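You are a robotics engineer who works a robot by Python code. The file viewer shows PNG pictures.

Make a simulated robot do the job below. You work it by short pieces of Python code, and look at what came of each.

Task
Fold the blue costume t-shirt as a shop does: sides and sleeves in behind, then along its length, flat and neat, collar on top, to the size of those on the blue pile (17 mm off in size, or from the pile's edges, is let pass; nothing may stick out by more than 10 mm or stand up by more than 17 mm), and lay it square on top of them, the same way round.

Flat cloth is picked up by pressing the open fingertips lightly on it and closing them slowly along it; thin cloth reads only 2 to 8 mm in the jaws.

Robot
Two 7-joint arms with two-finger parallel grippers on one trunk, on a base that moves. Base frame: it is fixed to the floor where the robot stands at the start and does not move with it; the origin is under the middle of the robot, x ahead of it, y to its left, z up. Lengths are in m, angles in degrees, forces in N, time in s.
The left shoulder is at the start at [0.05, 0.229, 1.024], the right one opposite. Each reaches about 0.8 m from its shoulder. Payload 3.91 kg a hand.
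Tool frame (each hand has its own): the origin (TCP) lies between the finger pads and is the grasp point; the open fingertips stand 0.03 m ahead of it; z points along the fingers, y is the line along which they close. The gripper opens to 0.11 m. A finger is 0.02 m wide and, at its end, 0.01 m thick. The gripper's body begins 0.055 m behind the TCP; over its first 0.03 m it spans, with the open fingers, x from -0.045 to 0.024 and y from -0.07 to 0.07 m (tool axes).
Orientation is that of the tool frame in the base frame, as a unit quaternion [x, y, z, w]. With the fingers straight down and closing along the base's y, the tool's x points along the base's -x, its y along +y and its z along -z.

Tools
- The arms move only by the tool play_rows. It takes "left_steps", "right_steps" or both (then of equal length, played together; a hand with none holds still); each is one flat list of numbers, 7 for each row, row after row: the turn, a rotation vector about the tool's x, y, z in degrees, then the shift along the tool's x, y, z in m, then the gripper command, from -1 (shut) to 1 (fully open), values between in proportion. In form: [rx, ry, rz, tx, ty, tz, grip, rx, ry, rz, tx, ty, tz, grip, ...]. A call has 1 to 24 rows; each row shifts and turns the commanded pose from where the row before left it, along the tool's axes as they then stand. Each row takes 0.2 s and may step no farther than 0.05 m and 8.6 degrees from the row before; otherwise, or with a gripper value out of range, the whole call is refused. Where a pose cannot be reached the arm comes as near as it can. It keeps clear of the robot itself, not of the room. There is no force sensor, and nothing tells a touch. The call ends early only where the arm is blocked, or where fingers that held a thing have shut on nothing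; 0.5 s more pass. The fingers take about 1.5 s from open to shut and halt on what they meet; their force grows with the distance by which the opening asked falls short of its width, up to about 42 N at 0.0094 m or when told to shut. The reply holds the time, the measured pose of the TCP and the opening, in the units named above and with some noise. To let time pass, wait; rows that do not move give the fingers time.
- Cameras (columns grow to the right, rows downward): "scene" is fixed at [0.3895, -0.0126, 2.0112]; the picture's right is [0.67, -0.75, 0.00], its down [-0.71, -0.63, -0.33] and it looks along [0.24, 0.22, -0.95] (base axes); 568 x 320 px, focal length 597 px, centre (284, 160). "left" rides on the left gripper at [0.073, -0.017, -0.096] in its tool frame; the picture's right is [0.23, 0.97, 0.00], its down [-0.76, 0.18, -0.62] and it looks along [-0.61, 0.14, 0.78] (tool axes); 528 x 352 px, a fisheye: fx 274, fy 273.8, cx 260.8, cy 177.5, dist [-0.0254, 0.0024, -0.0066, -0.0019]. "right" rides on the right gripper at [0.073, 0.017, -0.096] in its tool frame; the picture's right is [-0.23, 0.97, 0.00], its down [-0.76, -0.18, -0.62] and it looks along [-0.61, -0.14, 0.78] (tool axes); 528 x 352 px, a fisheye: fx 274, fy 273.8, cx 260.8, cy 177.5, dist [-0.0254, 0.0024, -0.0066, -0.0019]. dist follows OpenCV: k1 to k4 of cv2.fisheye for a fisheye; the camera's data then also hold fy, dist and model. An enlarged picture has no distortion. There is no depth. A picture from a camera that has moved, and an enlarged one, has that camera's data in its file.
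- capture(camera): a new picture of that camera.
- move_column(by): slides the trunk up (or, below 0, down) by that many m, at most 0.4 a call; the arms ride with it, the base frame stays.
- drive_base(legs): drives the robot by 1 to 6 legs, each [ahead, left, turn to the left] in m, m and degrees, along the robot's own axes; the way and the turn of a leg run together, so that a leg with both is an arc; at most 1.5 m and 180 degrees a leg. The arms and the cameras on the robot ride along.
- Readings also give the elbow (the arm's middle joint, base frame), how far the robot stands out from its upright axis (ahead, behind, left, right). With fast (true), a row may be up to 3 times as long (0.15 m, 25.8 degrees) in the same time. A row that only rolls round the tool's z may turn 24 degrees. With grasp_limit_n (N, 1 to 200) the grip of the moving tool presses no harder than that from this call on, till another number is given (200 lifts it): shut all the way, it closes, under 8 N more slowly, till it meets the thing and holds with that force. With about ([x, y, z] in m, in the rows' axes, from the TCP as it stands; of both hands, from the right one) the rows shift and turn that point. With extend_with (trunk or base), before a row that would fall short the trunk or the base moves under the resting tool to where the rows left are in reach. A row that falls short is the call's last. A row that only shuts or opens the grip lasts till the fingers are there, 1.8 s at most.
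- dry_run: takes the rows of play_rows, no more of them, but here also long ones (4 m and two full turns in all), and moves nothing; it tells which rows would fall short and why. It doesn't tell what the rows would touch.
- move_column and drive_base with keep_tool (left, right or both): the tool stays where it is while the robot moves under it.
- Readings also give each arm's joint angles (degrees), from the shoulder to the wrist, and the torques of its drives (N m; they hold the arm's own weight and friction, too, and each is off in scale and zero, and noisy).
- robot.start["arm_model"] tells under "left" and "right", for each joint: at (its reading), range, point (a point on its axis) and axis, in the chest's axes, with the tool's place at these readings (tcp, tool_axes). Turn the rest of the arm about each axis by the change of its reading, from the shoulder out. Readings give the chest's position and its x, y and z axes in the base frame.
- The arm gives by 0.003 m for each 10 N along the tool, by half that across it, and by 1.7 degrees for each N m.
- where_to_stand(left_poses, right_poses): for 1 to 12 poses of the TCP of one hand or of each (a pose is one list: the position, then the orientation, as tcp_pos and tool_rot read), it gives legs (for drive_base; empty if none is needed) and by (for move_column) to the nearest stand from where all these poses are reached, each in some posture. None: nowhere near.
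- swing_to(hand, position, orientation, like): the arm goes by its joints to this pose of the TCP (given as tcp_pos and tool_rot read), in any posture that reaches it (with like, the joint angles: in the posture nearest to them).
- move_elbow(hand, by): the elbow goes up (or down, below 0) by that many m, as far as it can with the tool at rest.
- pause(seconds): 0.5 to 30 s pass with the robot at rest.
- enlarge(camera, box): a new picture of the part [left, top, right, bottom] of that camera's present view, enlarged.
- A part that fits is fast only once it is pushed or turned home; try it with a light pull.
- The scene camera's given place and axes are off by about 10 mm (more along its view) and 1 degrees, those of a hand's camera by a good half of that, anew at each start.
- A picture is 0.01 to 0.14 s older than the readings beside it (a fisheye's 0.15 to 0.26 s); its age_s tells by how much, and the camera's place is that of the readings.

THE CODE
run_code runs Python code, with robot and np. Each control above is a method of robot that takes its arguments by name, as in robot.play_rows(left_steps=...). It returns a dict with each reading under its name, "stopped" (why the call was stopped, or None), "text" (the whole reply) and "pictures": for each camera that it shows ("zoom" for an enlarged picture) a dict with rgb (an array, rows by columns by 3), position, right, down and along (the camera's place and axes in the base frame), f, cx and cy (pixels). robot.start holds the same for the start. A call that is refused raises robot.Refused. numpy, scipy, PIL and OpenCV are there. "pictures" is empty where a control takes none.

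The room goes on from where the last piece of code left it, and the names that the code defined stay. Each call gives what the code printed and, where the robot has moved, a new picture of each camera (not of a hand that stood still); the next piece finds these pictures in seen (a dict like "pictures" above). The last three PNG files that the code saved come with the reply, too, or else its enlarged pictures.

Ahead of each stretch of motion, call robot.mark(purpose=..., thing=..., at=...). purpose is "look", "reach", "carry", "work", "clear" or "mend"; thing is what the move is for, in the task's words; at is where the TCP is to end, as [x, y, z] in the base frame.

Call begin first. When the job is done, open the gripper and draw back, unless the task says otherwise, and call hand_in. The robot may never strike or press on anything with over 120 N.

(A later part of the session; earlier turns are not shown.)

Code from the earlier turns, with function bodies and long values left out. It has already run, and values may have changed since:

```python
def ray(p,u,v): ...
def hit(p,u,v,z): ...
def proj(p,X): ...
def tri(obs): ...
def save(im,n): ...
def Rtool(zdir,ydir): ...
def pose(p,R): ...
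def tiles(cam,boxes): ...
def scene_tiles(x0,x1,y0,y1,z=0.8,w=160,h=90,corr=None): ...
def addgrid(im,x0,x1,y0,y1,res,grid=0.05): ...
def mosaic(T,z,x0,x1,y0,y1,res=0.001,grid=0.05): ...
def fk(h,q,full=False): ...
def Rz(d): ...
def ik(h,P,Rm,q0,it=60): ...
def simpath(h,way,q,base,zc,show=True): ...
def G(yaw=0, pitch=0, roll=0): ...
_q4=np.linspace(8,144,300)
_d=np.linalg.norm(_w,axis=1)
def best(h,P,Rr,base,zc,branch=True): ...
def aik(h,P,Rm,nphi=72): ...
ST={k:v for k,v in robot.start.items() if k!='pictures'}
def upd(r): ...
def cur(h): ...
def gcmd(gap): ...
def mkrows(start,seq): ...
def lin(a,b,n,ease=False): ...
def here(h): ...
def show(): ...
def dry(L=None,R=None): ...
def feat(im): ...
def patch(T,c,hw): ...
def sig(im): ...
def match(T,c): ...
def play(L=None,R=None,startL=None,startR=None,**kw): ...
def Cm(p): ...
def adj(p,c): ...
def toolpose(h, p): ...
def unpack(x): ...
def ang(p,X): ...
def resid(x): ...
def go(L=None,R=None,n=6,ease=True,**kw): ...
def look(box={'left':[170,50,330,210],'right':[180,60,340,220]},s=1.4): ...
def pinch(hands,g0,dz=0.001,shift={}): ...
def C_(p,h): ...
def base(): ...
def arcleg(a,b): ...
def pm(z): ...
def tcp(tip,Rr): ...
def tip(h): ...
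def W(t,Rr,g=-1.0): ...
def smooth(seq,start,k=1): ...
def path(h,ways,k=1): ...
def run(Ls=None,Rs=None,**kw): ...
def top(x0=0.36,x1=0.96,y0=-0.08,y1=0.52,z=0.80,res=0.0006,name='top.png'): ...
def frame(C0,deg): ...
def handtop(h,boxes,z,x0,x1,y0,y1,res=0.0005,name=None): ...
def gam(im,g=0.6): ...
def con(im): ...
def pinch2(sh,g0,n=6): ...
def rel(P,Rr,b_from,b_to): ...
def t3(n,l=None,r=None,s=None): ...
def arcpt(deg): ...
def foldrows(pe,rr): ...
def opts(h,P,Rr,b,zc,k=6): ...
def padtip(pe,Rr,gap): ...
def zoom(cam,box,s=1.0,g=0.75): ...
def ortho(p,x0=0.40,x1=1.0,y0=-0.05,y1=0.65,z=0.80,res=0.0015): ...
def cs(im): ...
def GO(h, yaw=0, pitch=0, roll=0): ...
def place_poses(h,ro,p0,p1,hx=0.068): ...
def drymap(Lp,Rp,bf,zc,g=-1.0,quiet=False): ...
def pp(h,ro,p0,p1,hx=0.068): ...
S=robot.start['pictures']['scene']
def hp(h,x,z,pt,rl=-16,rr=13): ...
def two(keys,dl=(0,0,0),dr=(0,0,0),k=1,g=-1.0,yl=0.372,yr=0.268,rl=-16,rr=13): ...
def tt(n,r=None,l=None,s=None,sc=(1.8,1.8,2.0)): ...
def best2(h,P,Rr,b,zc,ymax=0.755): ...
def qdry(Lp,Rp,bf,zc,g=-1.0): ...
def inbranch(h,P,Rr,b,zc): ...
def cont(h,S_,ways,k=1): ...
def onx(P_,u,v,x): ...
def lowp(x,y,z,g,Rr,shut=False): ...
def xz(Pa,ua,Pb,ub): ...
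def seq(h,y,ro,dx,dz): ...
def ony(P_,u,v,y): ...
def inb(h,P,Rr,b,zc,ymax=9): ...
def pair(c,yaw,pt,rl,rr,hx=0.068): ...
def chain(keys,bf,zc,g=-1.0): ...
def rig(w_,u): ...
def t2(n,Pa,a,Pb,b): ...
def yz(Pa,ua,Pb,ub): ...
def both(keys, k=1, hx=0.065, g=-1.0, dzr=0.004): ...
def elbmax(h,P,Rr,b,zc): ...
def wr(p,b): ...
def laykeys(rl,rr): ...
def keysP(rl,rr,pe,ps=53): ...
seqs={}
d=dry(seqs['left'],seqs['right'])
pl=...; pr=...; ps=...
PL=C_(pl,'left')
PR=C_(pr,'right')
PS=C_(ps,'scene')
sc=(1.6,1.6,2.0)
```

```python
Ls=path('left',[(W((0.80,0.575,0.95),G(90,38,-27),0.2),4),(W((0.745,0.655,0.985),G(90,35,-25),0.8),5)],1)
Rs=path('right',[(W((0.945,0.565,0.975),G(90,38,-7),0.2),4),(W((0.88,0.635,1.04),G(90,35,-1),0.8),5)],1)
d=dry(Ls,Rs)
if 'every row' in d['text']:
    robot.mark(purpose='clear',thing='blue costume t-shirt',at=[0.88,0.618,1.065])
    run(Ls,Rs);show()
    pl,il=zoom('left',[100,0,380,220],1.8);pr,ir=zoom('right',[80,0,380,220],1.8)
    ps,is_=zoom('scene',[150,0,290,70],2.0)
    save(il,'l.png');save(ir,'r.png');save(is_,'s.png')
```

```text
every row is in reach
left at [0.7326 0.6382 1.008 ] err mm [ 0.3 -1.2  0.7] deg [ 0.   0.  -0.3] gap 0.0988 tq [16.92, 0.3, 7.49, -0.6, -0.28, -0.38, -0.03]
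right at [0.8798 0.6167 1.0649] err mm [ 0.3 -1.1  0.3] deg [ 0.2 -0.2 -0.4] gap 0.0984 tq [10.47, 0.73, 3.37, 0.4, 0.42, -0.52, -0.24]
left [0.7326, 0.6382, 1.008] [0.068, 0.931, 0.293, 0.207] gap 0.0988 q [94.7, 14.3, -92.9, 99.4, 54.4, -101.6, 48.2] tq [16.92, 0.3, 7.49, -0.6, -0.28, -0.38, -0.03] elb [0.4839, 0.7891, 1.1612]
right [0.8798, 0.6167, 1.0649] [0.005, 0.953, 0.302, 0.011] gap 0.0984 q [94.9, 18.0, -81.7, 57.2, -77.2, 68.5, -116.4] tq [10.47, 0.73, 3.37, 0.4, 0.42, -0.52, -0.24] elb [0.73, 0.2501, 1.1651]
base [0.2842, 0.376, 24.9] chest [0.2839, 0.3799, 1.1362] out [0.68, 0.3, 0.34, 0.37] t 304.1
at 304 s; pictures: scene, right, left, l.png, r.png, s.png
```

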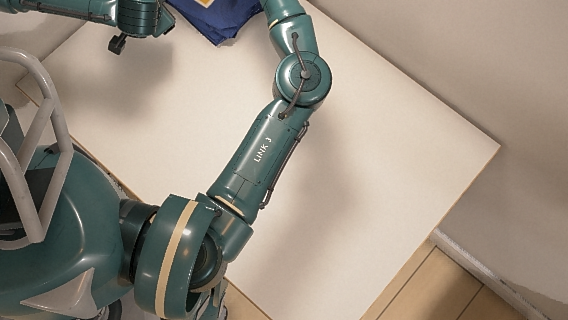

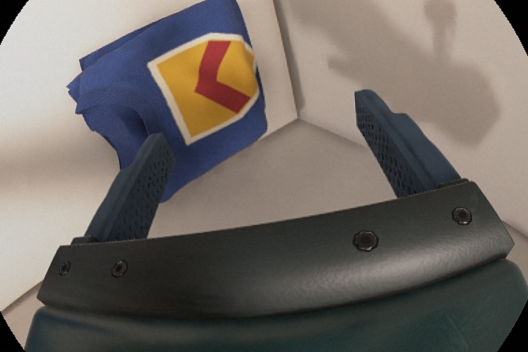

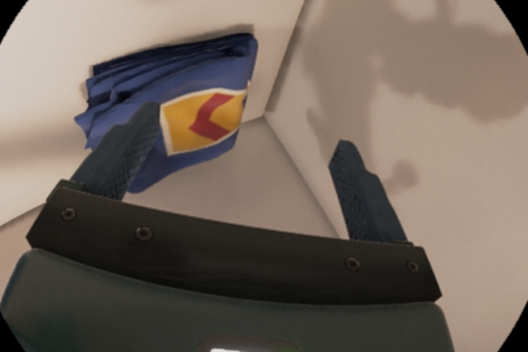

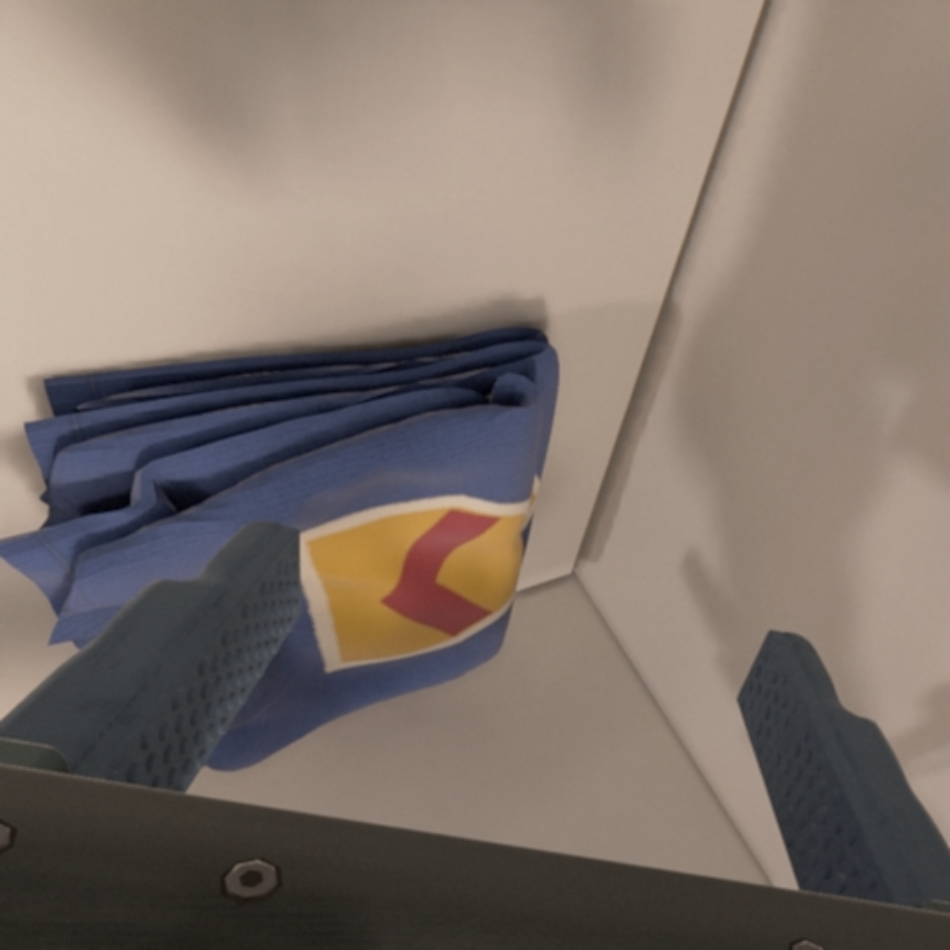

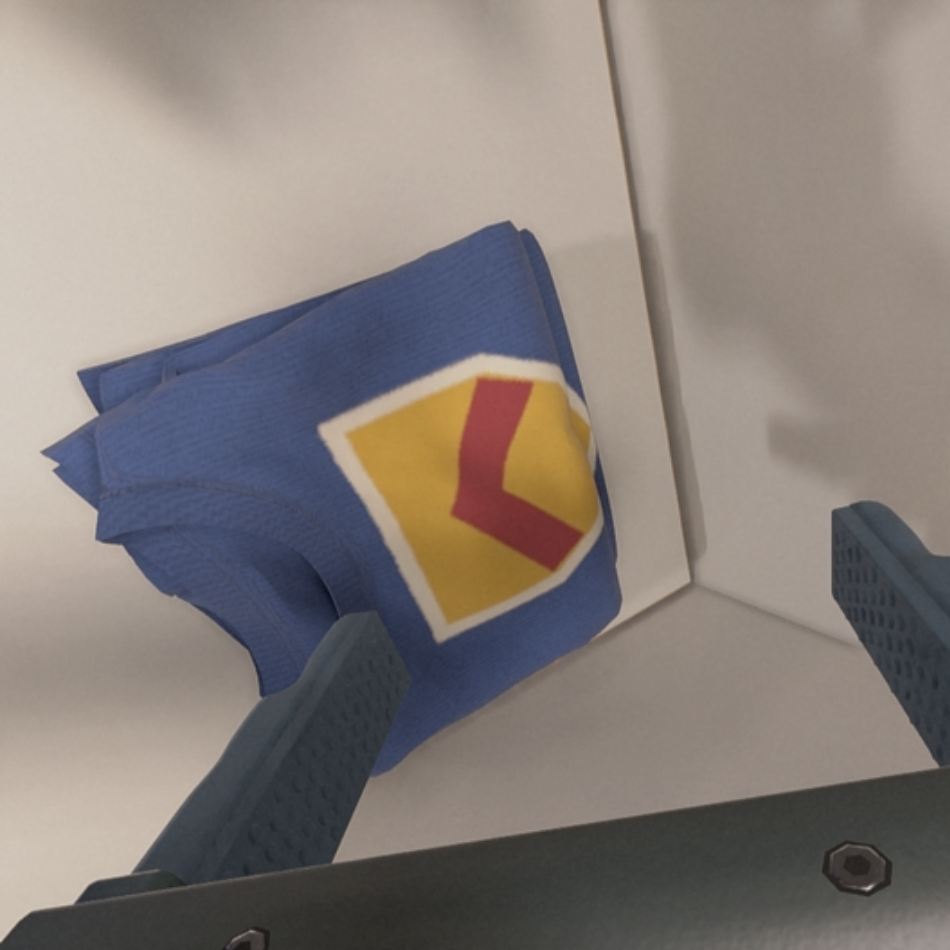

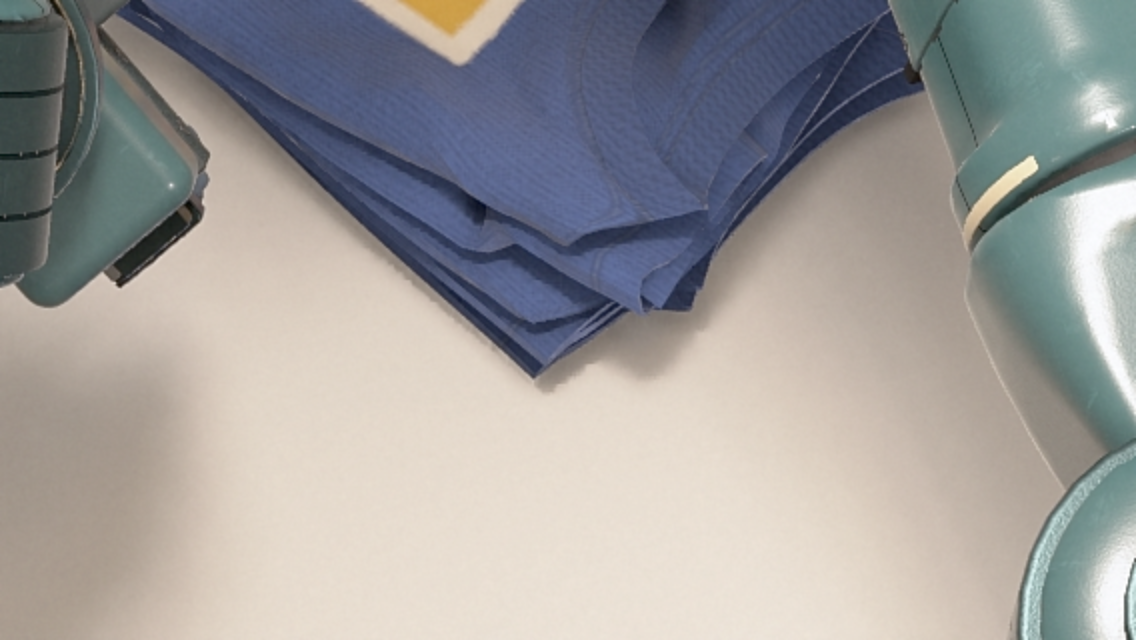

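```python
PL=C_(pl,'left');PR=C_(pr,'right');PS=C_(ps,'scene');sc=(1.8,1.8,2.0)
tt('near hem corner',(41,452),(-2,541),(641,314),sc)
tt('near shoulder',(98,425),(78,557),(567,246),sc)
tt('near collar tip',(96,540),(50,644),(706,210),sc)
tt('kink',(166,362),(140,473),(482,250),sc)
tt('near fold top',(510,222),(528,398),None,sc)
tt('emblem near top',(318,427),(301,532),(462,66),sc)
tt('emblem far top',(440,643),(328,671),None,sc)
tt('emblem near low',(482,353),(455,495),None,sc)
tt('chevron tip',(451,513),(382,602),None,sc)
tt('chevron inner',(503,489),(436,582),None,sc)
tt('chevron near end a',(477,378),(450,509),None,sc)
tt('chevron near end b',(533,381),(501,518),None,sc)
tt('chevron far end a',(555,571),(453,636),None,sc)
tt('chevron far end b',(582,534),(491,613),None,sc)
tt('far fold corner',(620,612),(500,650),None,sc)
tt('far shoulder',(385,773),(235,770),None,sc)
tt('pile fold corner',(526,230),(548,342),None,sc)
tt('pile hem corner',(77,372),(25,424),(540,366),sc)
TR=handtop('right',[[100,0,300,200],[30,20,200,200]],0.85,0.78,1.04,0.50,0.80,0.0003,'tr.png')
```

```text
near hem corner [0.8336 0.5389 0.8435] [array([ 2.5, -2.4]), array([-1.9,  1.2]), array([1.7, 0.1])]
near shoulder [0.83   0.5601 0.8607] [array([ 1.4, -3.1]), array([-1.6,  0.4]), array([ 2.7, -1. ])]
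near collar tip [0.8608 0.5375 0.8669] [array([ 0.4, -2.6]), array([-1.7, -0.1]), array([ 2.1, -2.3])]
kink [0.8207 0.5884 0.8396] [array([-0.5, -0. ]), array([-0.5, -0.8]), array([-0. , -1.3])]
near fold top [0.8103 0.733  0.8549] [array([-2.1,  1. ]), array([2.5, 0.1])]
emblem near top [0.856  0.6298 0.849 ] [array([ 4.3, -1.5]), array([-7.6, -0.6]), array([-1.7, -3.8])]
emblem far top [0.9671 0.6326 0.8523] [array([ 0., -0.]), array([0.1, 0. ])]
emblem near low [0.8502 0.7017 0.8581] [array([-1.8,  0.8]), array([2.2, 0. ])]
chevron tip [0.906  0.6626 0.8611] [array([ 0.4, -0.2]), array([-0.3,  0.1])]
chevron inner [0.9065 0.6921 0.8589] [array([ 0.2, -0.1]), array([-0.1,  0. ])]
chevron near end a [0.8586 0.6981 0.8572] [array([ 0.3, -0.1]), array([-0.2,  0. ])]
chevron near end b [0.8668 0.7218 0.8628] [array([ 0.2, -0.1]), array([-0.2,  0. ])]
chevron far end a [0.9555 0.7028 0.8637] [array([-0.6,  0.2]), array([ 0.7, -0. ])]
chevron far end b [0.9435 0.7248 0.8643] [array([-0.1,  0. ]), array([0.2, 0. ])]
far fold corner [1.0031 0.7405 0.8576] [array([ 0.5, -0.2]), array([-0.4,  0. ])]
far shoulder [1.0083 0.5712 0.8698] [array([-3.3,  1.5]), array([ 3.4, -0.9])]
pile fold corner [0.8139 0.7595 0.8219] [array([-0.5,  0.3]), array([0.7, 0.1])]
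pile hem corner [0.8146 0.5616 0.8157] [array([ 0.6, -3.2]), array([-0.9,  0. ]), array([ 3.3, -1. ])]
at 304 s; pictures: tr.png
```

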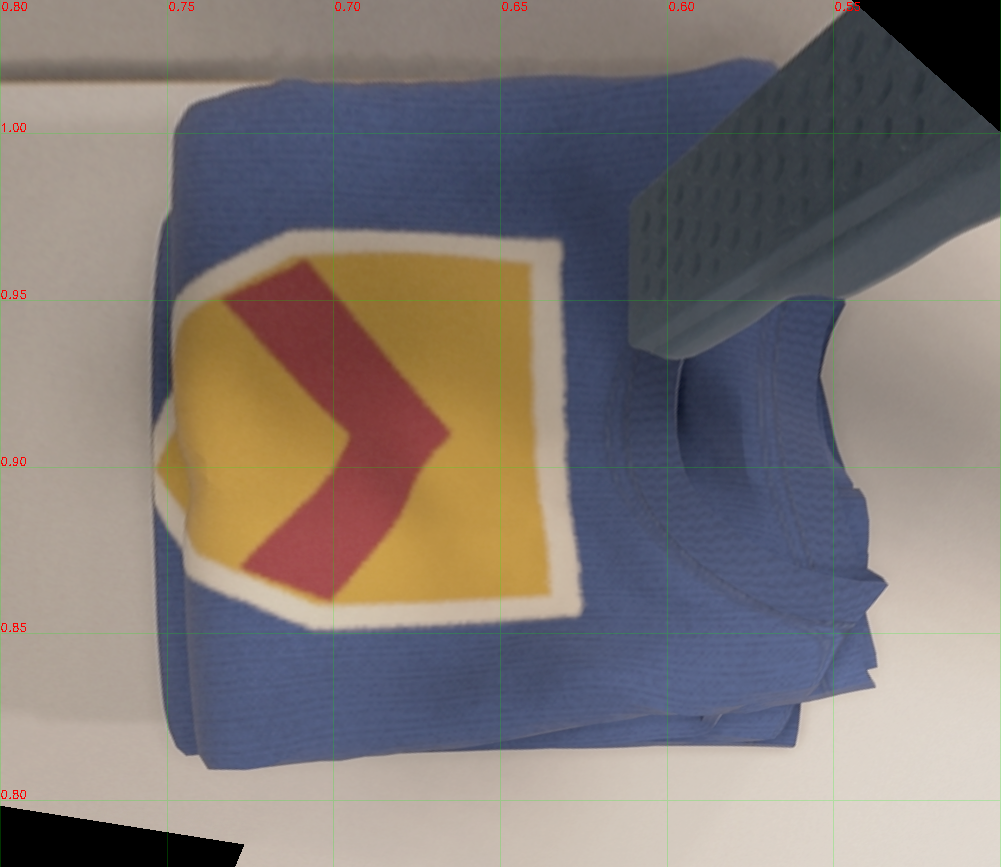

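```python
pl2,il2=zoom('left',[190,20,270,100],1.8,0.6);pl3,il3=zoom('left',[65,50,165,150],1.8,0.6)
pr2,ir2=zoom('right',[190,0,290,100],1.8,0.6)
save(il2,'l.png');save(il3,'l2.png');save(ir2,'r.png')
```

```text
at 304 s; pictures: l.png, l2.png, r.png
```

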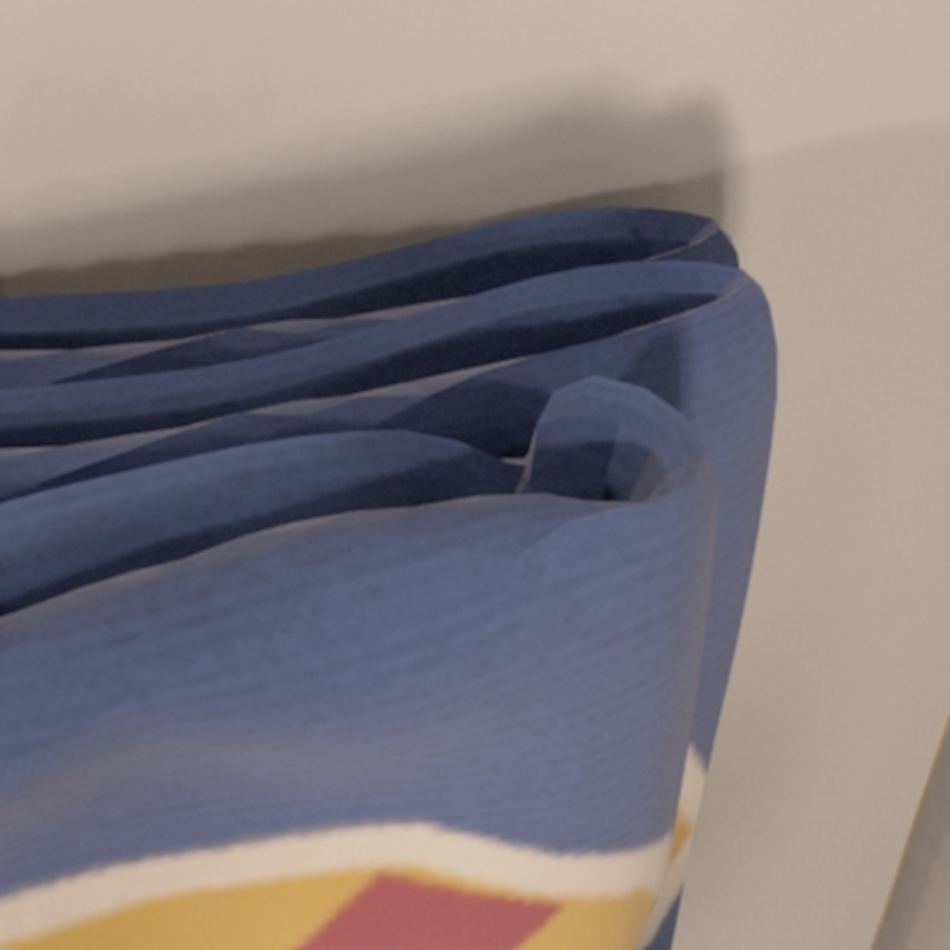

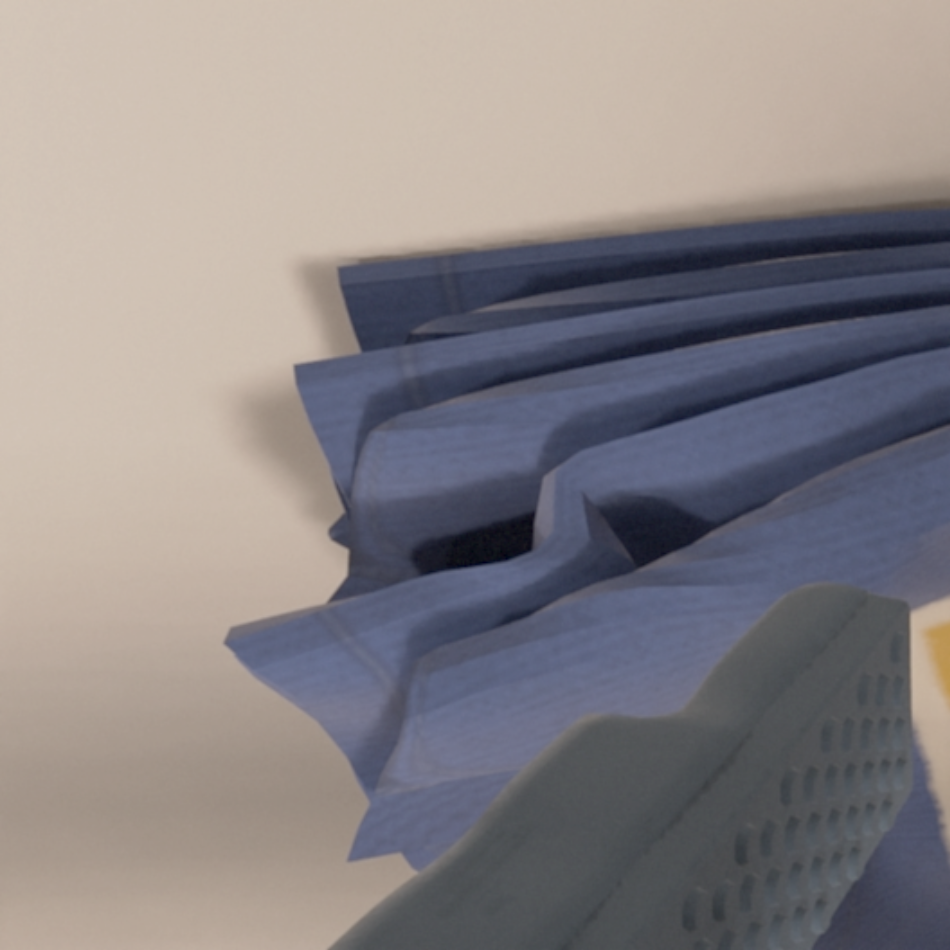

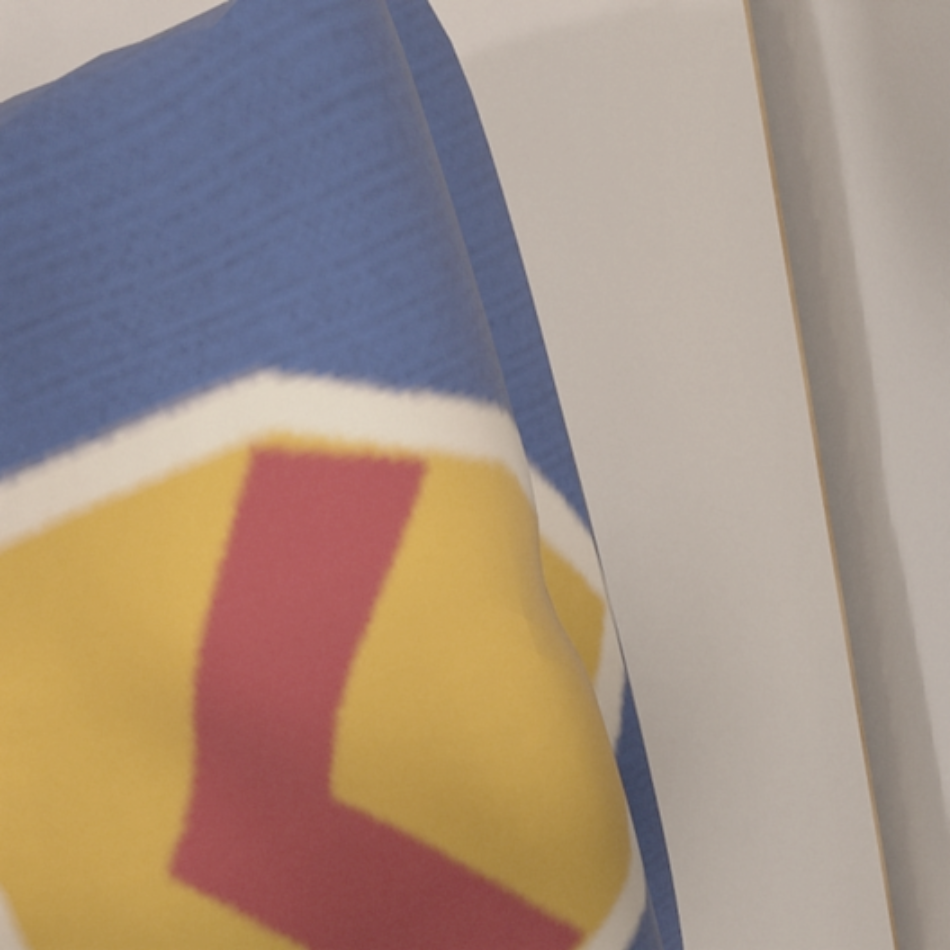

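```python
print([(int(q),round(float(np.interp(q,_q4,_d)),3)) for q in (2,10,15,20,30,40,50)])
def bestany(h,P,Rr,b,zc,ymax=0.76):
    B=Rz(b[2]);o=np.array([b[0],b[1],zc]);r=aik(h,B.inv().apply(np.array(P)-o),(B.inv()*Rr).as_matrix())
    if r is None: return None
    q,el,mg,Wr=r;el=B.apply(el)+o
    ok=(el[:,1]<ymax)&(el[:,0]<0.96)&(el[:,2]>0.92)&((q[:,5]>0) if h=='right' else (q[:,5]<0))
    sc=np.where(ok,mg,-50);i=np.argmax(sc);return round(sc[i]),q[i].round().astype(int).tolist(),el[i].round(2).tolist()
for b,zc in ((base(),1.137),(base(),1.05),((0.285,0.40,34),1.137),((0.285,0.42,30),1.137)):
    print(np.round(b,3),zc)
    for y,ro in ((0.56,30),(0.60,30),(0.60,40),(0.70,45),(0.75,45),(0.76,50)):
        Rr=G(0,0,ro);print('   ',y,ro,bestany('right',tcp((0.908,y,0.855),Rr),Rr,b,zc))
# pile outline from the present right picture
for n,(u,v) in {'pile fold near':(530,232),'pile fold q':(562,320),'pile fold mid':(596,435),'pile fold 3q':(612,520)}.items(): print(n,hit(PR,u/1.8,v/1.8,0.822).round(4))
for n,(u,v) in {'fold near':(513,226),'fold q':(545,320),'fold mid':(598,490),'fold far':(620,600)}.items(): print(n,hit(PR,u/1.8,v/1.8,0.856).round(4))
```

```text
[(2, 0.611), (10, 0.611), (15, 0.61), (20, 0.608), (30, 0.6), (40, 0.587), (50, 0.57)]
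[ 0.284  0.38  25.004] 1.137
    0.56 30 (48, [80, 25, -88, 58, -78, 58, -39], [0.73, 0.21, 1.09])
    0.6 30 (40, [81, 17, -92, 48, -74, 57, -41], [0.73, 0.25, 1.09])
    0.6 40 (46, [77, 23, -88, 54, -70, 49, -46], [0.73, 0.22, 1.07])
    0.7 45 (14, [83, -5, -132, 16, -7, 48, -71], [0.68, 0.36, 1.09])
    0.75 45 None
    0.76 50 None
[ 0.284  0.38  25.004] 1.05
    0.56 30 (50, [89, 27, -88, 61, -75, 65, -35], [0.74, 0.2, 1.04])
    0.6 30 (42, [90, 19, -91, 52, -72, 64, -36], [0.73, 0.25, 1.05])
    0.6 40 (48, [86, 25, -88, 59, -70, 56, -39], [0.74, 0.21, 1.03])
    0.7 45 (28, [87, 5, -92, 32, -57, 53, -50], [0.71, 0.32, 1.03])
    0.75 45 None
    0.76 50 None
[ 0.285  0.4   34.   ] 1.137
    0.56 30 (59, [78, 46, -88, 75, -81, 55, -32], [0.76, 0.19, 1.09])
    0.6 30 (59, [78, 38, -86, 69, -82, 56, -31], [0.76, 0.23, 1.08])
    0.6 40 (66, [72, 43, -81, 72, -79, 49, -37], [0.75, 0.2, 1.06])
    0.7 45 (50, [77, 27, -90, 54, -66, 41, -44], [0.75, 0.29, 1.07])
    0.75 45 (36, [83, 14, -108, 38, -41, 39, -55], [0.74, 0.36, 1.1])
    0.76 50 (35, [82, 13, -108, 37, -32, 36, -63], [0.73, 0.36, 1.09])
[ 0.285  0.42  30.   ] 1.137
    0.56 30 (58, [78, 42, -87, 72, -80, 57, -35], [0.75, 0.2, 1.09])
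    0.6 30 (57, [78, 35, -85, 66, -82, 58, -34], [0.75, 0.24, 1.08])
    0.6 40 (62, [72, 39, -80, 70, -78, 50, -40], [0.74, 0.21, 1.06])
    0.7 45 (46, [77, 23, -89, 52, -66, 43, -47], [0.74, 0.3, 1.07])
    0.75 45 (33, [82, 10, -106, 35, -41, 42, -57], [0.72, 0.37, 1.09])
    0.76 50 (31, [82, 9, -111, 33, -27, 38, -67], [0.72, 0.37, 1.09])
pile fold near [0.8149 0.7619 0.822 ]
pile fold q [0.8529 0.768  0.822 ]
pile fold mid [0.9122 0.7726 0.822 ]
pile fold 3q [0.9634 0.7702 0.822 ]
fold near [0.8115 0.7354 0.856 ]
fold q [0.8468 0.7394 0.856 ]
fold mid [0.9288 0.7458 0.856 ]
fold far [0.9966 0.7429 0.856 ]
at 304 s; pictures: none, as the robot has not moved
```

```python
RL=G(90,35,-28);RR=G(90,35,-15)
Ls=path('left',[(W((0.815,0.618,0.93),RL,-0.6),5),(W((0.843,0.613,0.882),RL,-1),3),(W((0.843,0.611,0.856),RL,-1),3),(W((0.843,0.611,0.856),RL,-1),1),(W((0.841,0.597,0.856),RL,-1),4)],0)
Rs=path('right',[(W((0.955,0.615,0.945),RR,-0.6),5),(W((0.983,0.613,0.892),RR,-1),3),(W((0.983,0.611,0.861),RR,-1),3),(W((0.983,0.611,0.861),RR,-1),1),(W((0.983,0.596,0.861),RR,-1),4)],0)
d=dry(Ls,Rs)
if 'every row' in d['text']:
    robot.mark(purpose='work',thing='blue costume t-shirt',at=[0.913,0.58,0.88])
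    run(Ls,Rs);show()
    pl,il=zoom('left',[110,0,400,220],1.8);pr,ir=zoom('right',[80,0,400,220],1.8)
    ps,is_=zoom('scene',[150,0,290,70],2.0)
    save(il,'l.png');save(ir,'r.png');save(is_,'s.png')
```

```text
every row is in reach
left at [0.827  0.5808 0.8779] err mm [ 0.1 -1.   0.2] deg [0.  0.1 0. ] gap 0.0 tq [15.42, -0.88, 5.79, 0.38, -0.03, 0.04, 0.01]
right at [0.9753 0.5782 0.8858] err mm [ 0.1 -1.2  1.1] deg [ 0.1  0.2 -0.1] gap 0.0 tq [10.18, 0.77, 2.14, 0.14, 0.26, -0.3, -0.22]
left [0.827, 0.5808, 0.8779] [0.073, 0.926, 0.292, 0.23] gap 0.0 q [80.9, -6.3, -101.5, 65.3, 42.3, -84.0, 46.6] tq [15.42, -0.88, 5.79, 0.38, -0.03, 0.04, 0.01] elb [0.5279, 0.6879, 1.0861]
right [0.9753, 0.5782, 0.8858] [0.041, 0.946, 0.299, 0.123] gap 0.0 q [78.2, 16.9, -85.5, 42.7, -86.5, 46.3, -129.5] tq [10.18, 0.77, 2.14, 0.14, 0.26, -0.3, -0.22] elb [0.725, 0.255, 1.0781]
base [0.2842, 0.376, 24.9] chest [0.2834, 0.3796, 1.1382] out [0.74, 0.3, 0.3, 0.36] t 307.6
at 308 s; pictures: scene, right, left, l.png, r.png, s.png
```

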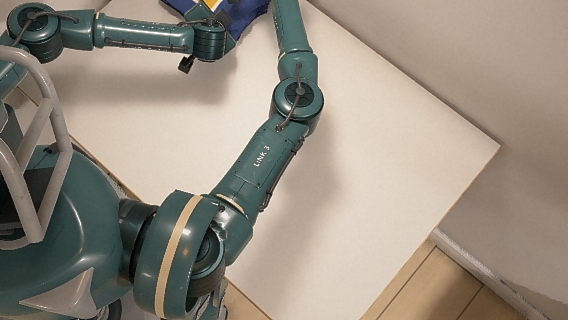

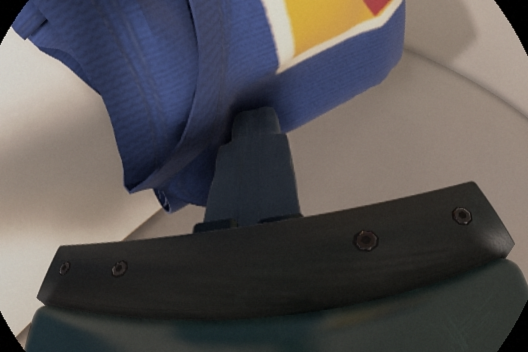

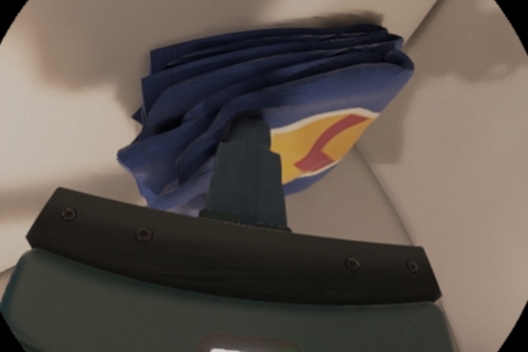

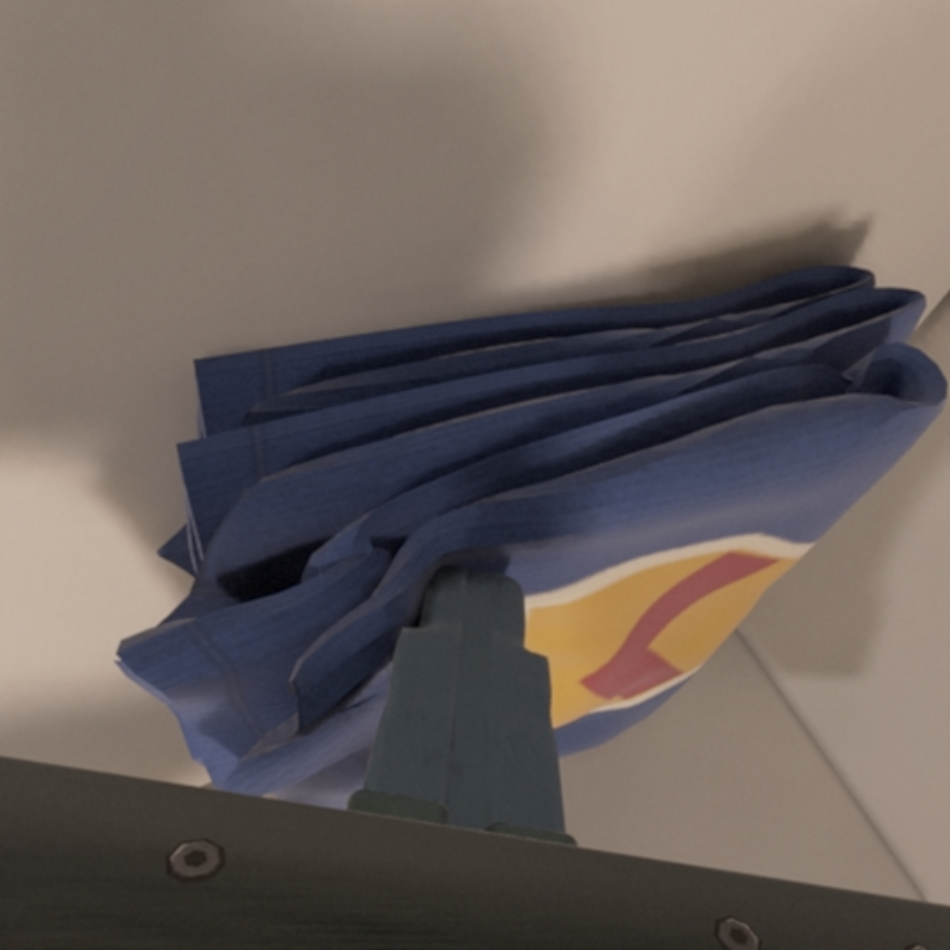

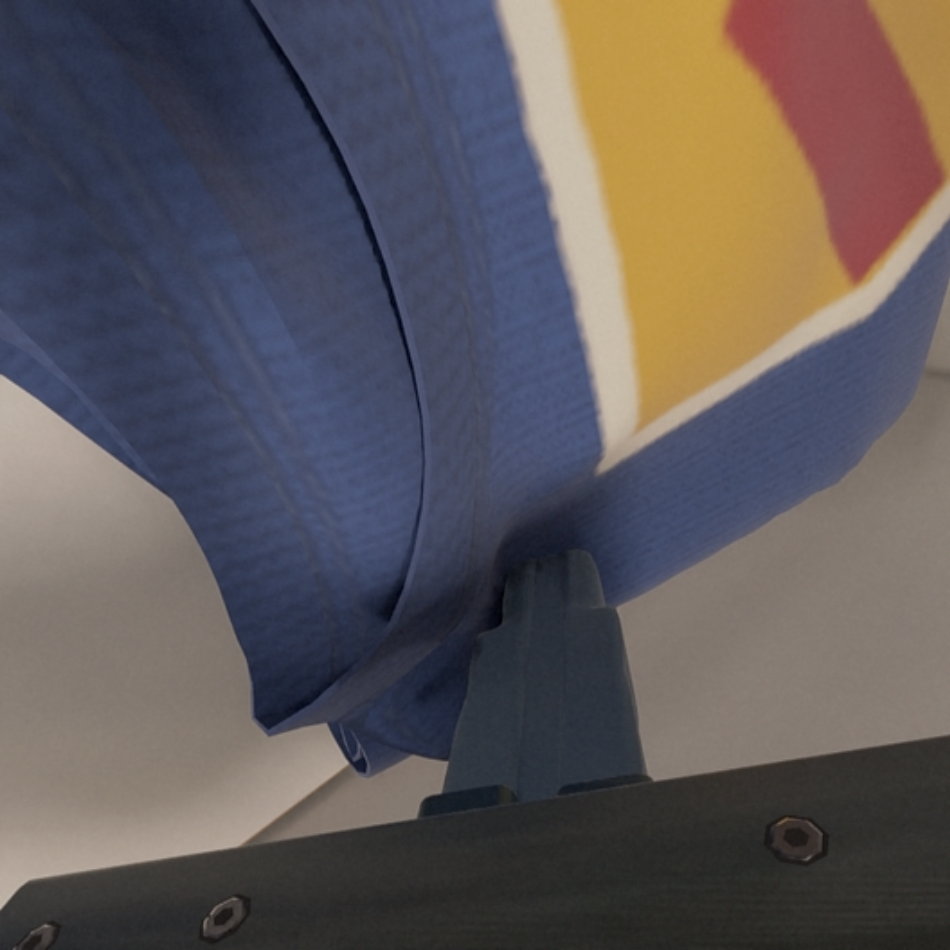

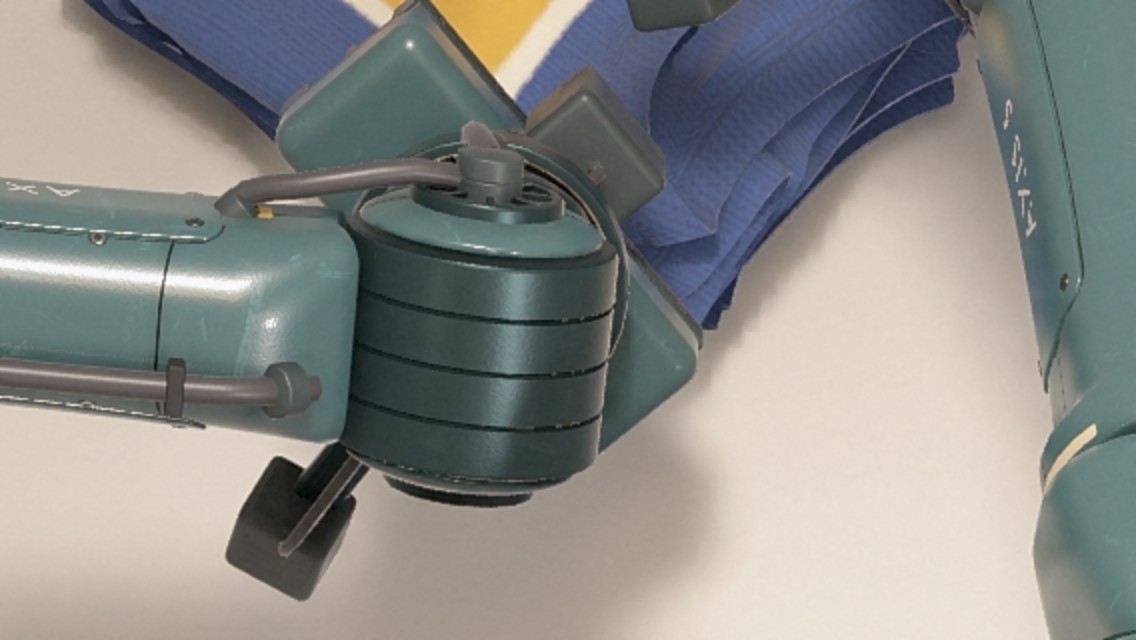

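```python
PS0=PS
PL=C_(pl,'left');PR=C_(pr,'right');PS=C_(ps,'scene');sc=(1.8,1.8,2.0)
print('hem flap before/after',hit(PS0,692/2,308/2,0.843).round(4),hit(PS,717/2,328/2,0.843).round(4))
print('hem flap mid before/after',hit(PS0,766/2,152/2,0.838).round(4),hit(PS,791/2,173/2,0.838).round(4))
tt('near collar tip',None,(226,790),(716,235),sc)
print('near collar tip',[hit(PS,716/2,235/2,z).round(4) for z in (0.855,0.86,0.867)])
tt('far collar tip',(268,733),None,(962,20),sc)
tt('chevron tip',(724,27),(581,683),None,sc)
print('emblem far top',[hit(PR,597/1.8,477/1.8,z).round(4) for z in (0.848,0.852,0.856)])
print('far hem corner',[onx(PR,365/1.8,777/1.8,x) for x in (0.995,0.999,1.003)])
print('near hem corner',[onx(PL,118/1.8,652/1.8,x) for x in (0.828,0.832,0.836)])
print('near fold',[onx(PL,946/1.8,385/1.8,x) for x in (0.806,0.81,0.814)])
print('pile fold',[onx(PL,924/1.8,298/1.8,x) for x in (0.81,0.814,0.818)])
```

```text
hem flap before/after [0.8438 0.5309 0.843 ] [0.8438 0.5216 0.843 ]
hem flap mid before/after [0.8951 0.5515 0.838 ] [0.8948 0.5418 0.838 ]
near collar tip [0.8559 0.5323 0.8671] [array([-5.7, -0.8]), array([-2. , -3.5])]
near collar tip [array([0.8599, 0.5358, 0.855 ]), array([0.8579, 0.5335, 0.86  ]), array([0.8551, 0.5302, 0.867 ])]
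far collar tip [0.9538 0.5286 0.8692] [array([-20.3, -10.4]), array([  2.5, -11.5])]
chevron tip [0.9055 0.6464 0.8648] [array([-3.1,  1.8]), array([1.3, 0.4])]
emblem far top [array([0.9717, 0.6217, 0.848 ]), array([0.9687, 0.619 , 0.852 ]), array([0.9657, 0.6163, 0.856 ])]
far hem corner [array([0.995 , 0.5343, 0.8605]), array([0.999 , 0.5337, 0.8569]), array([1.003 , 0.5331, 0.8533])]
near hem corner [array([0.828 , 0.528 , 0.8465]), array([0.832 , 0.5275, 0.8441]), array([0.836 , 0.527 , 0.8416])]
near fold [array([0.806 , 0.7185, 0.8597]), array([0.81  , 0.7263, 0.8573]), array([0.814 , 0.7341, 0.8548])]
pile fold [array([0.81  , 0.7453, 0.8295]), array([0.814 , 0.7539, 0.8258]), array([0.818 , 0.7625, 0.8222])]
at 308 s; pictures: none, as the robot has not moved
```

```python
BF=(0.285,0.40,34.0);b0=base()
pr_,Rr_=rel((0.908,0.715,0.925),G(0,0,45),BF,b0);print(pr_.round(3))
Ls=path('left',[(W((0.839,0.597,0.885),RL,-1),2),(W((0.805,0.605,0.905),RL,-1),5),(W((0.778,0.618,0.885),G(90,35,-33),-1),8)],1)
Rs=path('right',[(W((0.980,0.596,0.892),RR,-1),2),(W(pr_,Rr_,1.0),13)],1)
d=dry(Ls,Rs)
print(elbmax('left',Ls[-1][0],Ls[-1][1],b0,1.137),elbmax('left',Ls[-1][0],Ls[-1][1],BF,1.137))
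if 'every row' in d['text']:
    robot.mark(purpose='mend',thing='blue costume t-shirt',at=[0.908,0.694,0.946])
    r=run(Ls,Rs);show()
    if not r['stopped'] and ST['left_elbow'][1]<0.765:
        upd(robot.drive_base(legs=[arcleg(base(),BF)],keep_tool='left'));CMD={};show()
        print(tip('left').round(4),tip('right').round(4))
        pl,il=zoom('left',[200,0,420,200],1.8);pr,ir=zoom('right',[80,0,450,250],1.8)
        save(il,'l.png');save(ir,'r.png')
```

```text
[0.948 0.593 0.925]
every row is in reach
(0.762, 0.52, 93) (0.747, 0.49, 83)
left at [0.761  0.6026 0.9052] err mm [-0.7 -1.  -0.4] deg [-0.   0.1 -0.2] gap 0.0 tq [16.56, 0.0, 7.45, -0.02, -0.32, -0.37, -0.09]
right at [0.9448 0.5709 0.946 ] err mm [ 0.2 -1.6 -0.2] deg [ 0.4 -0.   0. ] gap 0.1098 tq [10.74, 0.17, 3.47, 0.73, 0.41, -0.6, -0.21]
left [0.761, 0.6026, 0.9052] [0.087, 0.915, 0.288, 0.271] gap 0.0 q [84.5, 7.8, -102.5, 93.3, 38.7, -90.4, 56.1] tq [16.56, 0.0, 7.45, -0.02, -0.32, -0.37, -0.09] elb [0.5019, 0.7588, 1.105]
right [0.9448, 0.5709, 0.946] [0.701, 0.599, 0.293, -0.251] gap 0.1098 q [80.6, 26.2, -82.8, 55.9, -73.3, 48.5, -36.9] tq [10.74, 0.17, 3.47, 0.73, 0.41, -0.6, -0.21] elb [0.733, 0.2051, 1.0939]
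base [0.2842, 0.376, 24.9] chest [0.284, 0.3797, 1.1387] out [0.75, 0.3, 0.31, 0.41] t 311.3
STOPPED stopped in leg 1: the robot was blocked (the scanner: something stands in the base's way); the commanded pose is now the measured one
left [0.7613, 0.6024, 0.9057] [0.083, 0.915, 0.29, 0.269] gap 0.0 q [84.0, 4.1, -102.0, 90.5, 38.6, -90.3, 55.0] tq [16.4, 0.14, 7.27, 0.18, -0.39, -0.27, -0.04] elb [0.4969, 0.755, 1.1021]
right [0.9371, 0.6012, 0.9464] [0.688, 0.614, 0.288, -0.257] gap 0.1098 q [80.6, 26.2, -82.7, 55.9, -73.3, 48.6, -37.1] tq [10.64, 0.22, 3.65, 0.65, 0.54, -0.5, -0.23] elb [0.7399, 0.228, 1.094]
base [0.2852, 0.3839, 27.2] chest [0.2843, 0.3844, 1.1388] out [0.75, 0.3, 0.3, 0.41] t 314.0
[0.7775 0.617  0.8851] [0.9395 0.6224 0.9253]
at 314 s; pictures: scene, right, left, l.png, r.png
```

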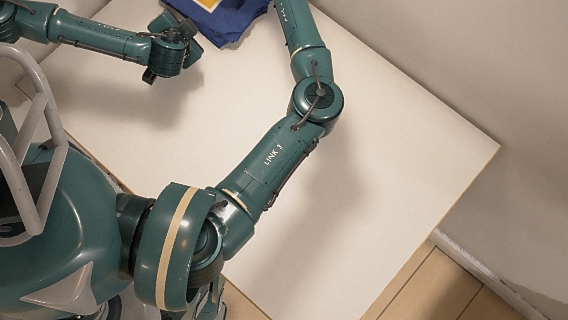

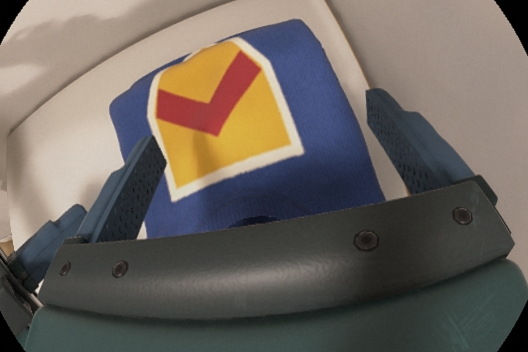

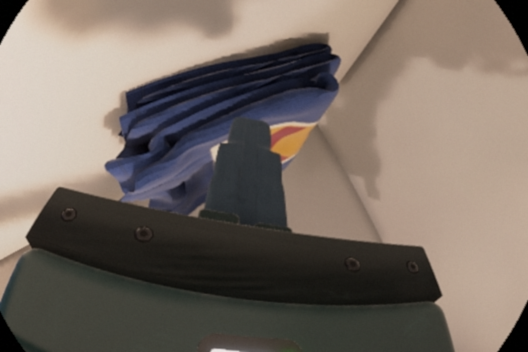

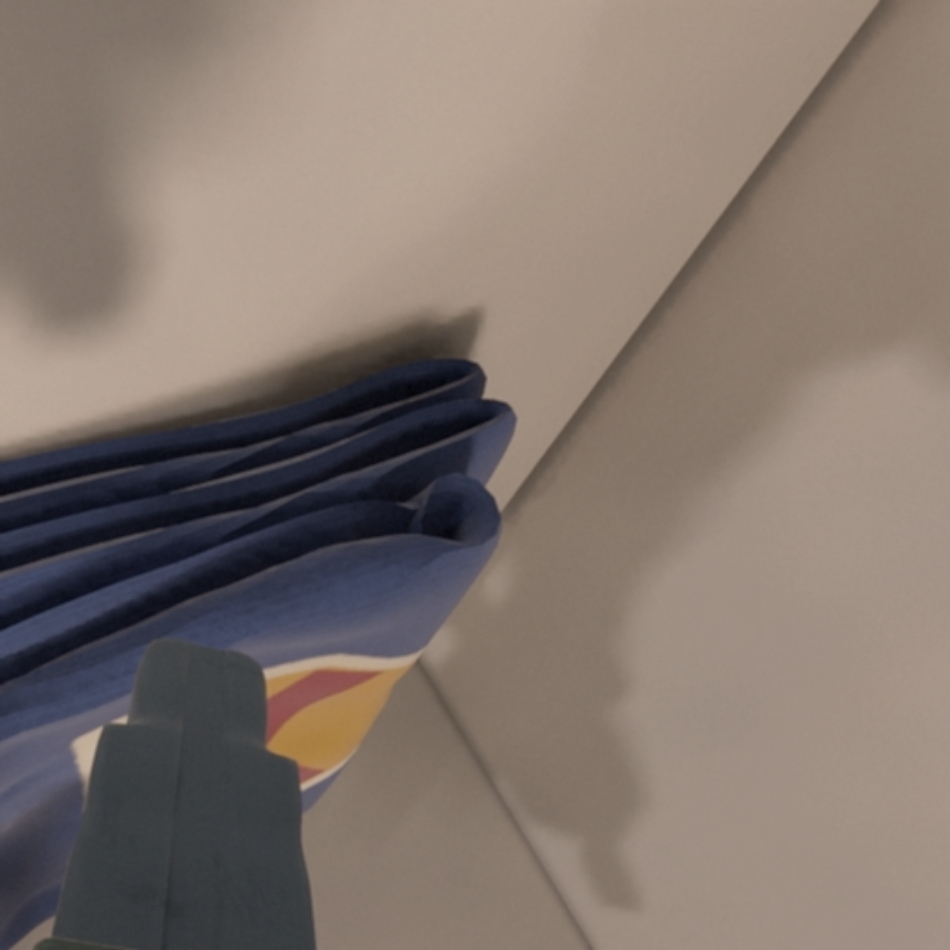

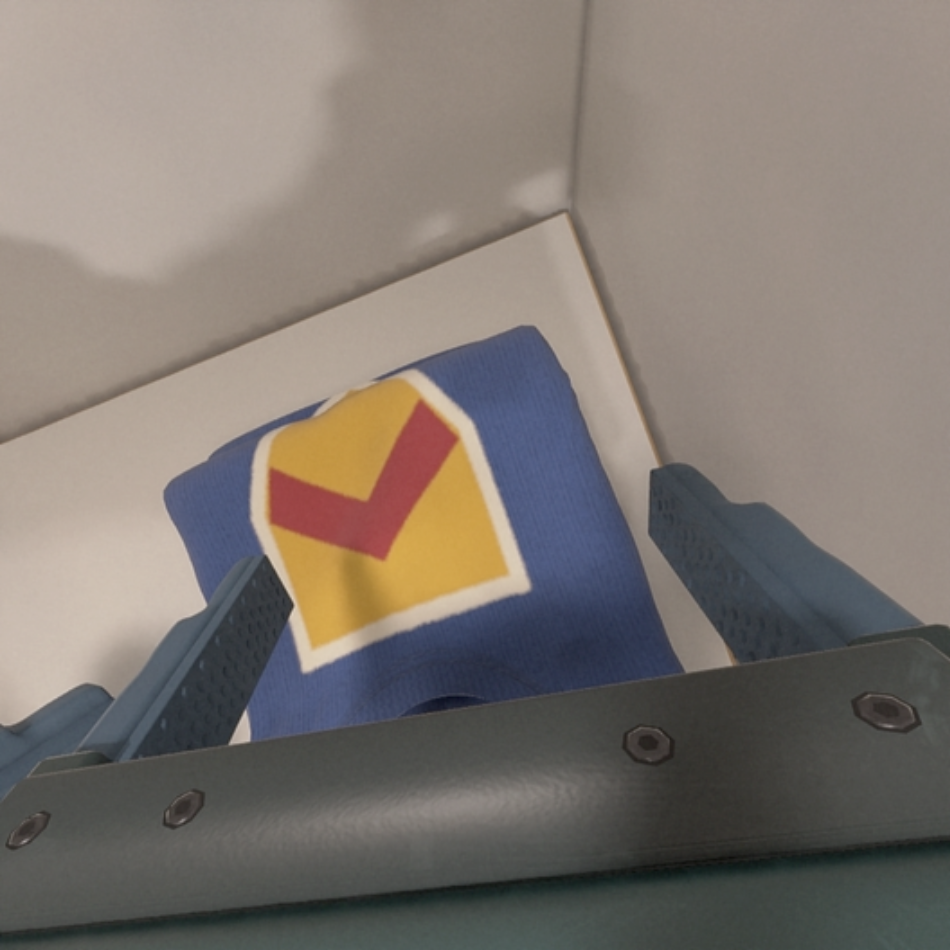

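```python
PL=C_(pl,'left');PR=C_(pr,'right');sc=(1.8,1.8,2.0)
print(PR['position'].round(3),PL['position'].round(3))
tt('near fold top',(165,490),(499,530),None,sc)
tt('chevron near end b',(272,468),(381,670),None,sc)
tt('chevron near end a',(271,522),(316,671),None,sc)
tt('emblem near top',(303,673),(73,745),None,sc)
for n,(u,v) in {'fold near':(170,482),'fold q':(255,440),'fold mid':(345,392),'fold 3q':(420,365),'fold far':(525,325),'far edge':(570,380),'far edge2':(630,530),'far edge3':(683,672),'chev tip':(384,561),'emb far top':(530,591)}.items(): print(n,hit(PR,u/1.8,v/1.8,0.858).round(4))
for n,(u,v) in {'hook bottom':(450,476),'hook inner bottom':(436,482),'crest':(415,512),'extreme':(500,515),'top':(470,545),'bottom layer':(360,502),'pile fold':(515,415)}.items(): print(n,[onx(PL,u/1.8,v/1.8,x) for x in (0.81,0.815)])
b=base()
for zc in (1.137,1.09):
    for y,ro in ((0.70,45),(0.72,45),(0.72,50),(0.74,50),(0.75,52)):
        Rr=G(0,0,ro);print(zc,y,ro,bestany('right',tcp((0.905,y,0.857),Rr),Rr,b,zc))
TR=handtop('right',[[90,0,280,190],[220,0,410,190],[110,60,300,250],[220,60,410,250]],0.858,0.78,1.04,0.56,0.80,0.0003,'tr.png')
```

```text
[0.949 0.578 1.053] [0.646 0.569 0.936]
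near fold top [0.8043 0.7144 0.8625] [array([-0.1, -0.1]), array([-0.2, -0. ])]
chevron near end b [0.8621 0.7038 0.865 ] [array([0.2, 0.3]), array([0.5, 0.1])]
chevron near end a [0.8538 0.6806 0.8608] [array([0.3, 0.4]), array([0.8, 0.1])]
emblem near top [0.8504 0.6086 0.8564] [array([-0.1, -0.2]), array([-0.4,  0.1])]
fold near [0.8045 0.7207 0.858 ]
fold q [0.8533 0.726  0.858 ]
fold mid [0.9032 0.7331 0.858 ]
fold 3q [0.9412 0.7325 0.858 ]
fold far [0.9922 0.7326 0.858 ]
far edge [1.0029 0.6996 0.858 ]
far edge2 [1.0061 0.6265 0.858 ]
far edge3 [1.0074 0.5647 0.858 ]
chev tip [0.9008 0.6467 0.858 ]
emb far top [0.9593 0.614  0.858 ]
hook bottom [array([0.81  , 0.716 , 0.8419]), array([0.815 , 0.7205, 0.839 ])]
hook inner bottom [array([0.81  , 0.7114, 0.8422]), array([0.815 , 0.7158, 0.8394])]
crest [array([0.81  , 0.7014, 0.848 ]), array([0.815 , 0.7055, 0.8453])]
extreme [array([0.81  , 0.7225, 0.8563]), array([0.815 , 0.7272, 0.8538])]
top [array([0.81 , 0.71 , 0.861]), array([0.815 , 0.7143, 0.8587])]
bottom layer [array([0.81  , 0.6894, 0.8409]), array([0.815 , 0.6931, 0.838 ])]
pile fold [array([0.81  , 0.7443, 0.8311]), array([0.815 , 0.7496, 0.8279])]
1.137 0.7 45 (31, [78, 8, -90, 34, -60, 46, -54], [0.71, 0.32, 1.07])
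1.137 0.72 45 (20, [84, -1, -123, 22, -19, 45, -66], [0.7, 0.36, 1.09])
1.137 0.72 50 (26, [83, 3, -119, 28, -16, 40, -71], [0.71, 0.35, 1.09])
1.137 0.74 50 None
1.137 0.75 52 None
1.09 0.7 45 (34, [82, 11, -90, 40, -62, 48, -48], [0.72, 0.31, 1.05])
1.09 0.72 45 (28, [82, 5, -88, 31, -61, 50, -51], [0.71, 0.34, 1.05])
1.09 0.72 50 (32, [81, 9, -89, 36, -56, 45, -54], [0.72, 0.32, 1.04])
1.09 0.74 50 (22, [88, 0, -122, 24, -14, 44, -67], [0.7, 0.36, 1.07])
1.09 0.75 52 (16, [86, -4, -131, 18, 0, 45, -72], [0.69, 0.38, 1.06])
at 314 s; pictures: tr.png
```

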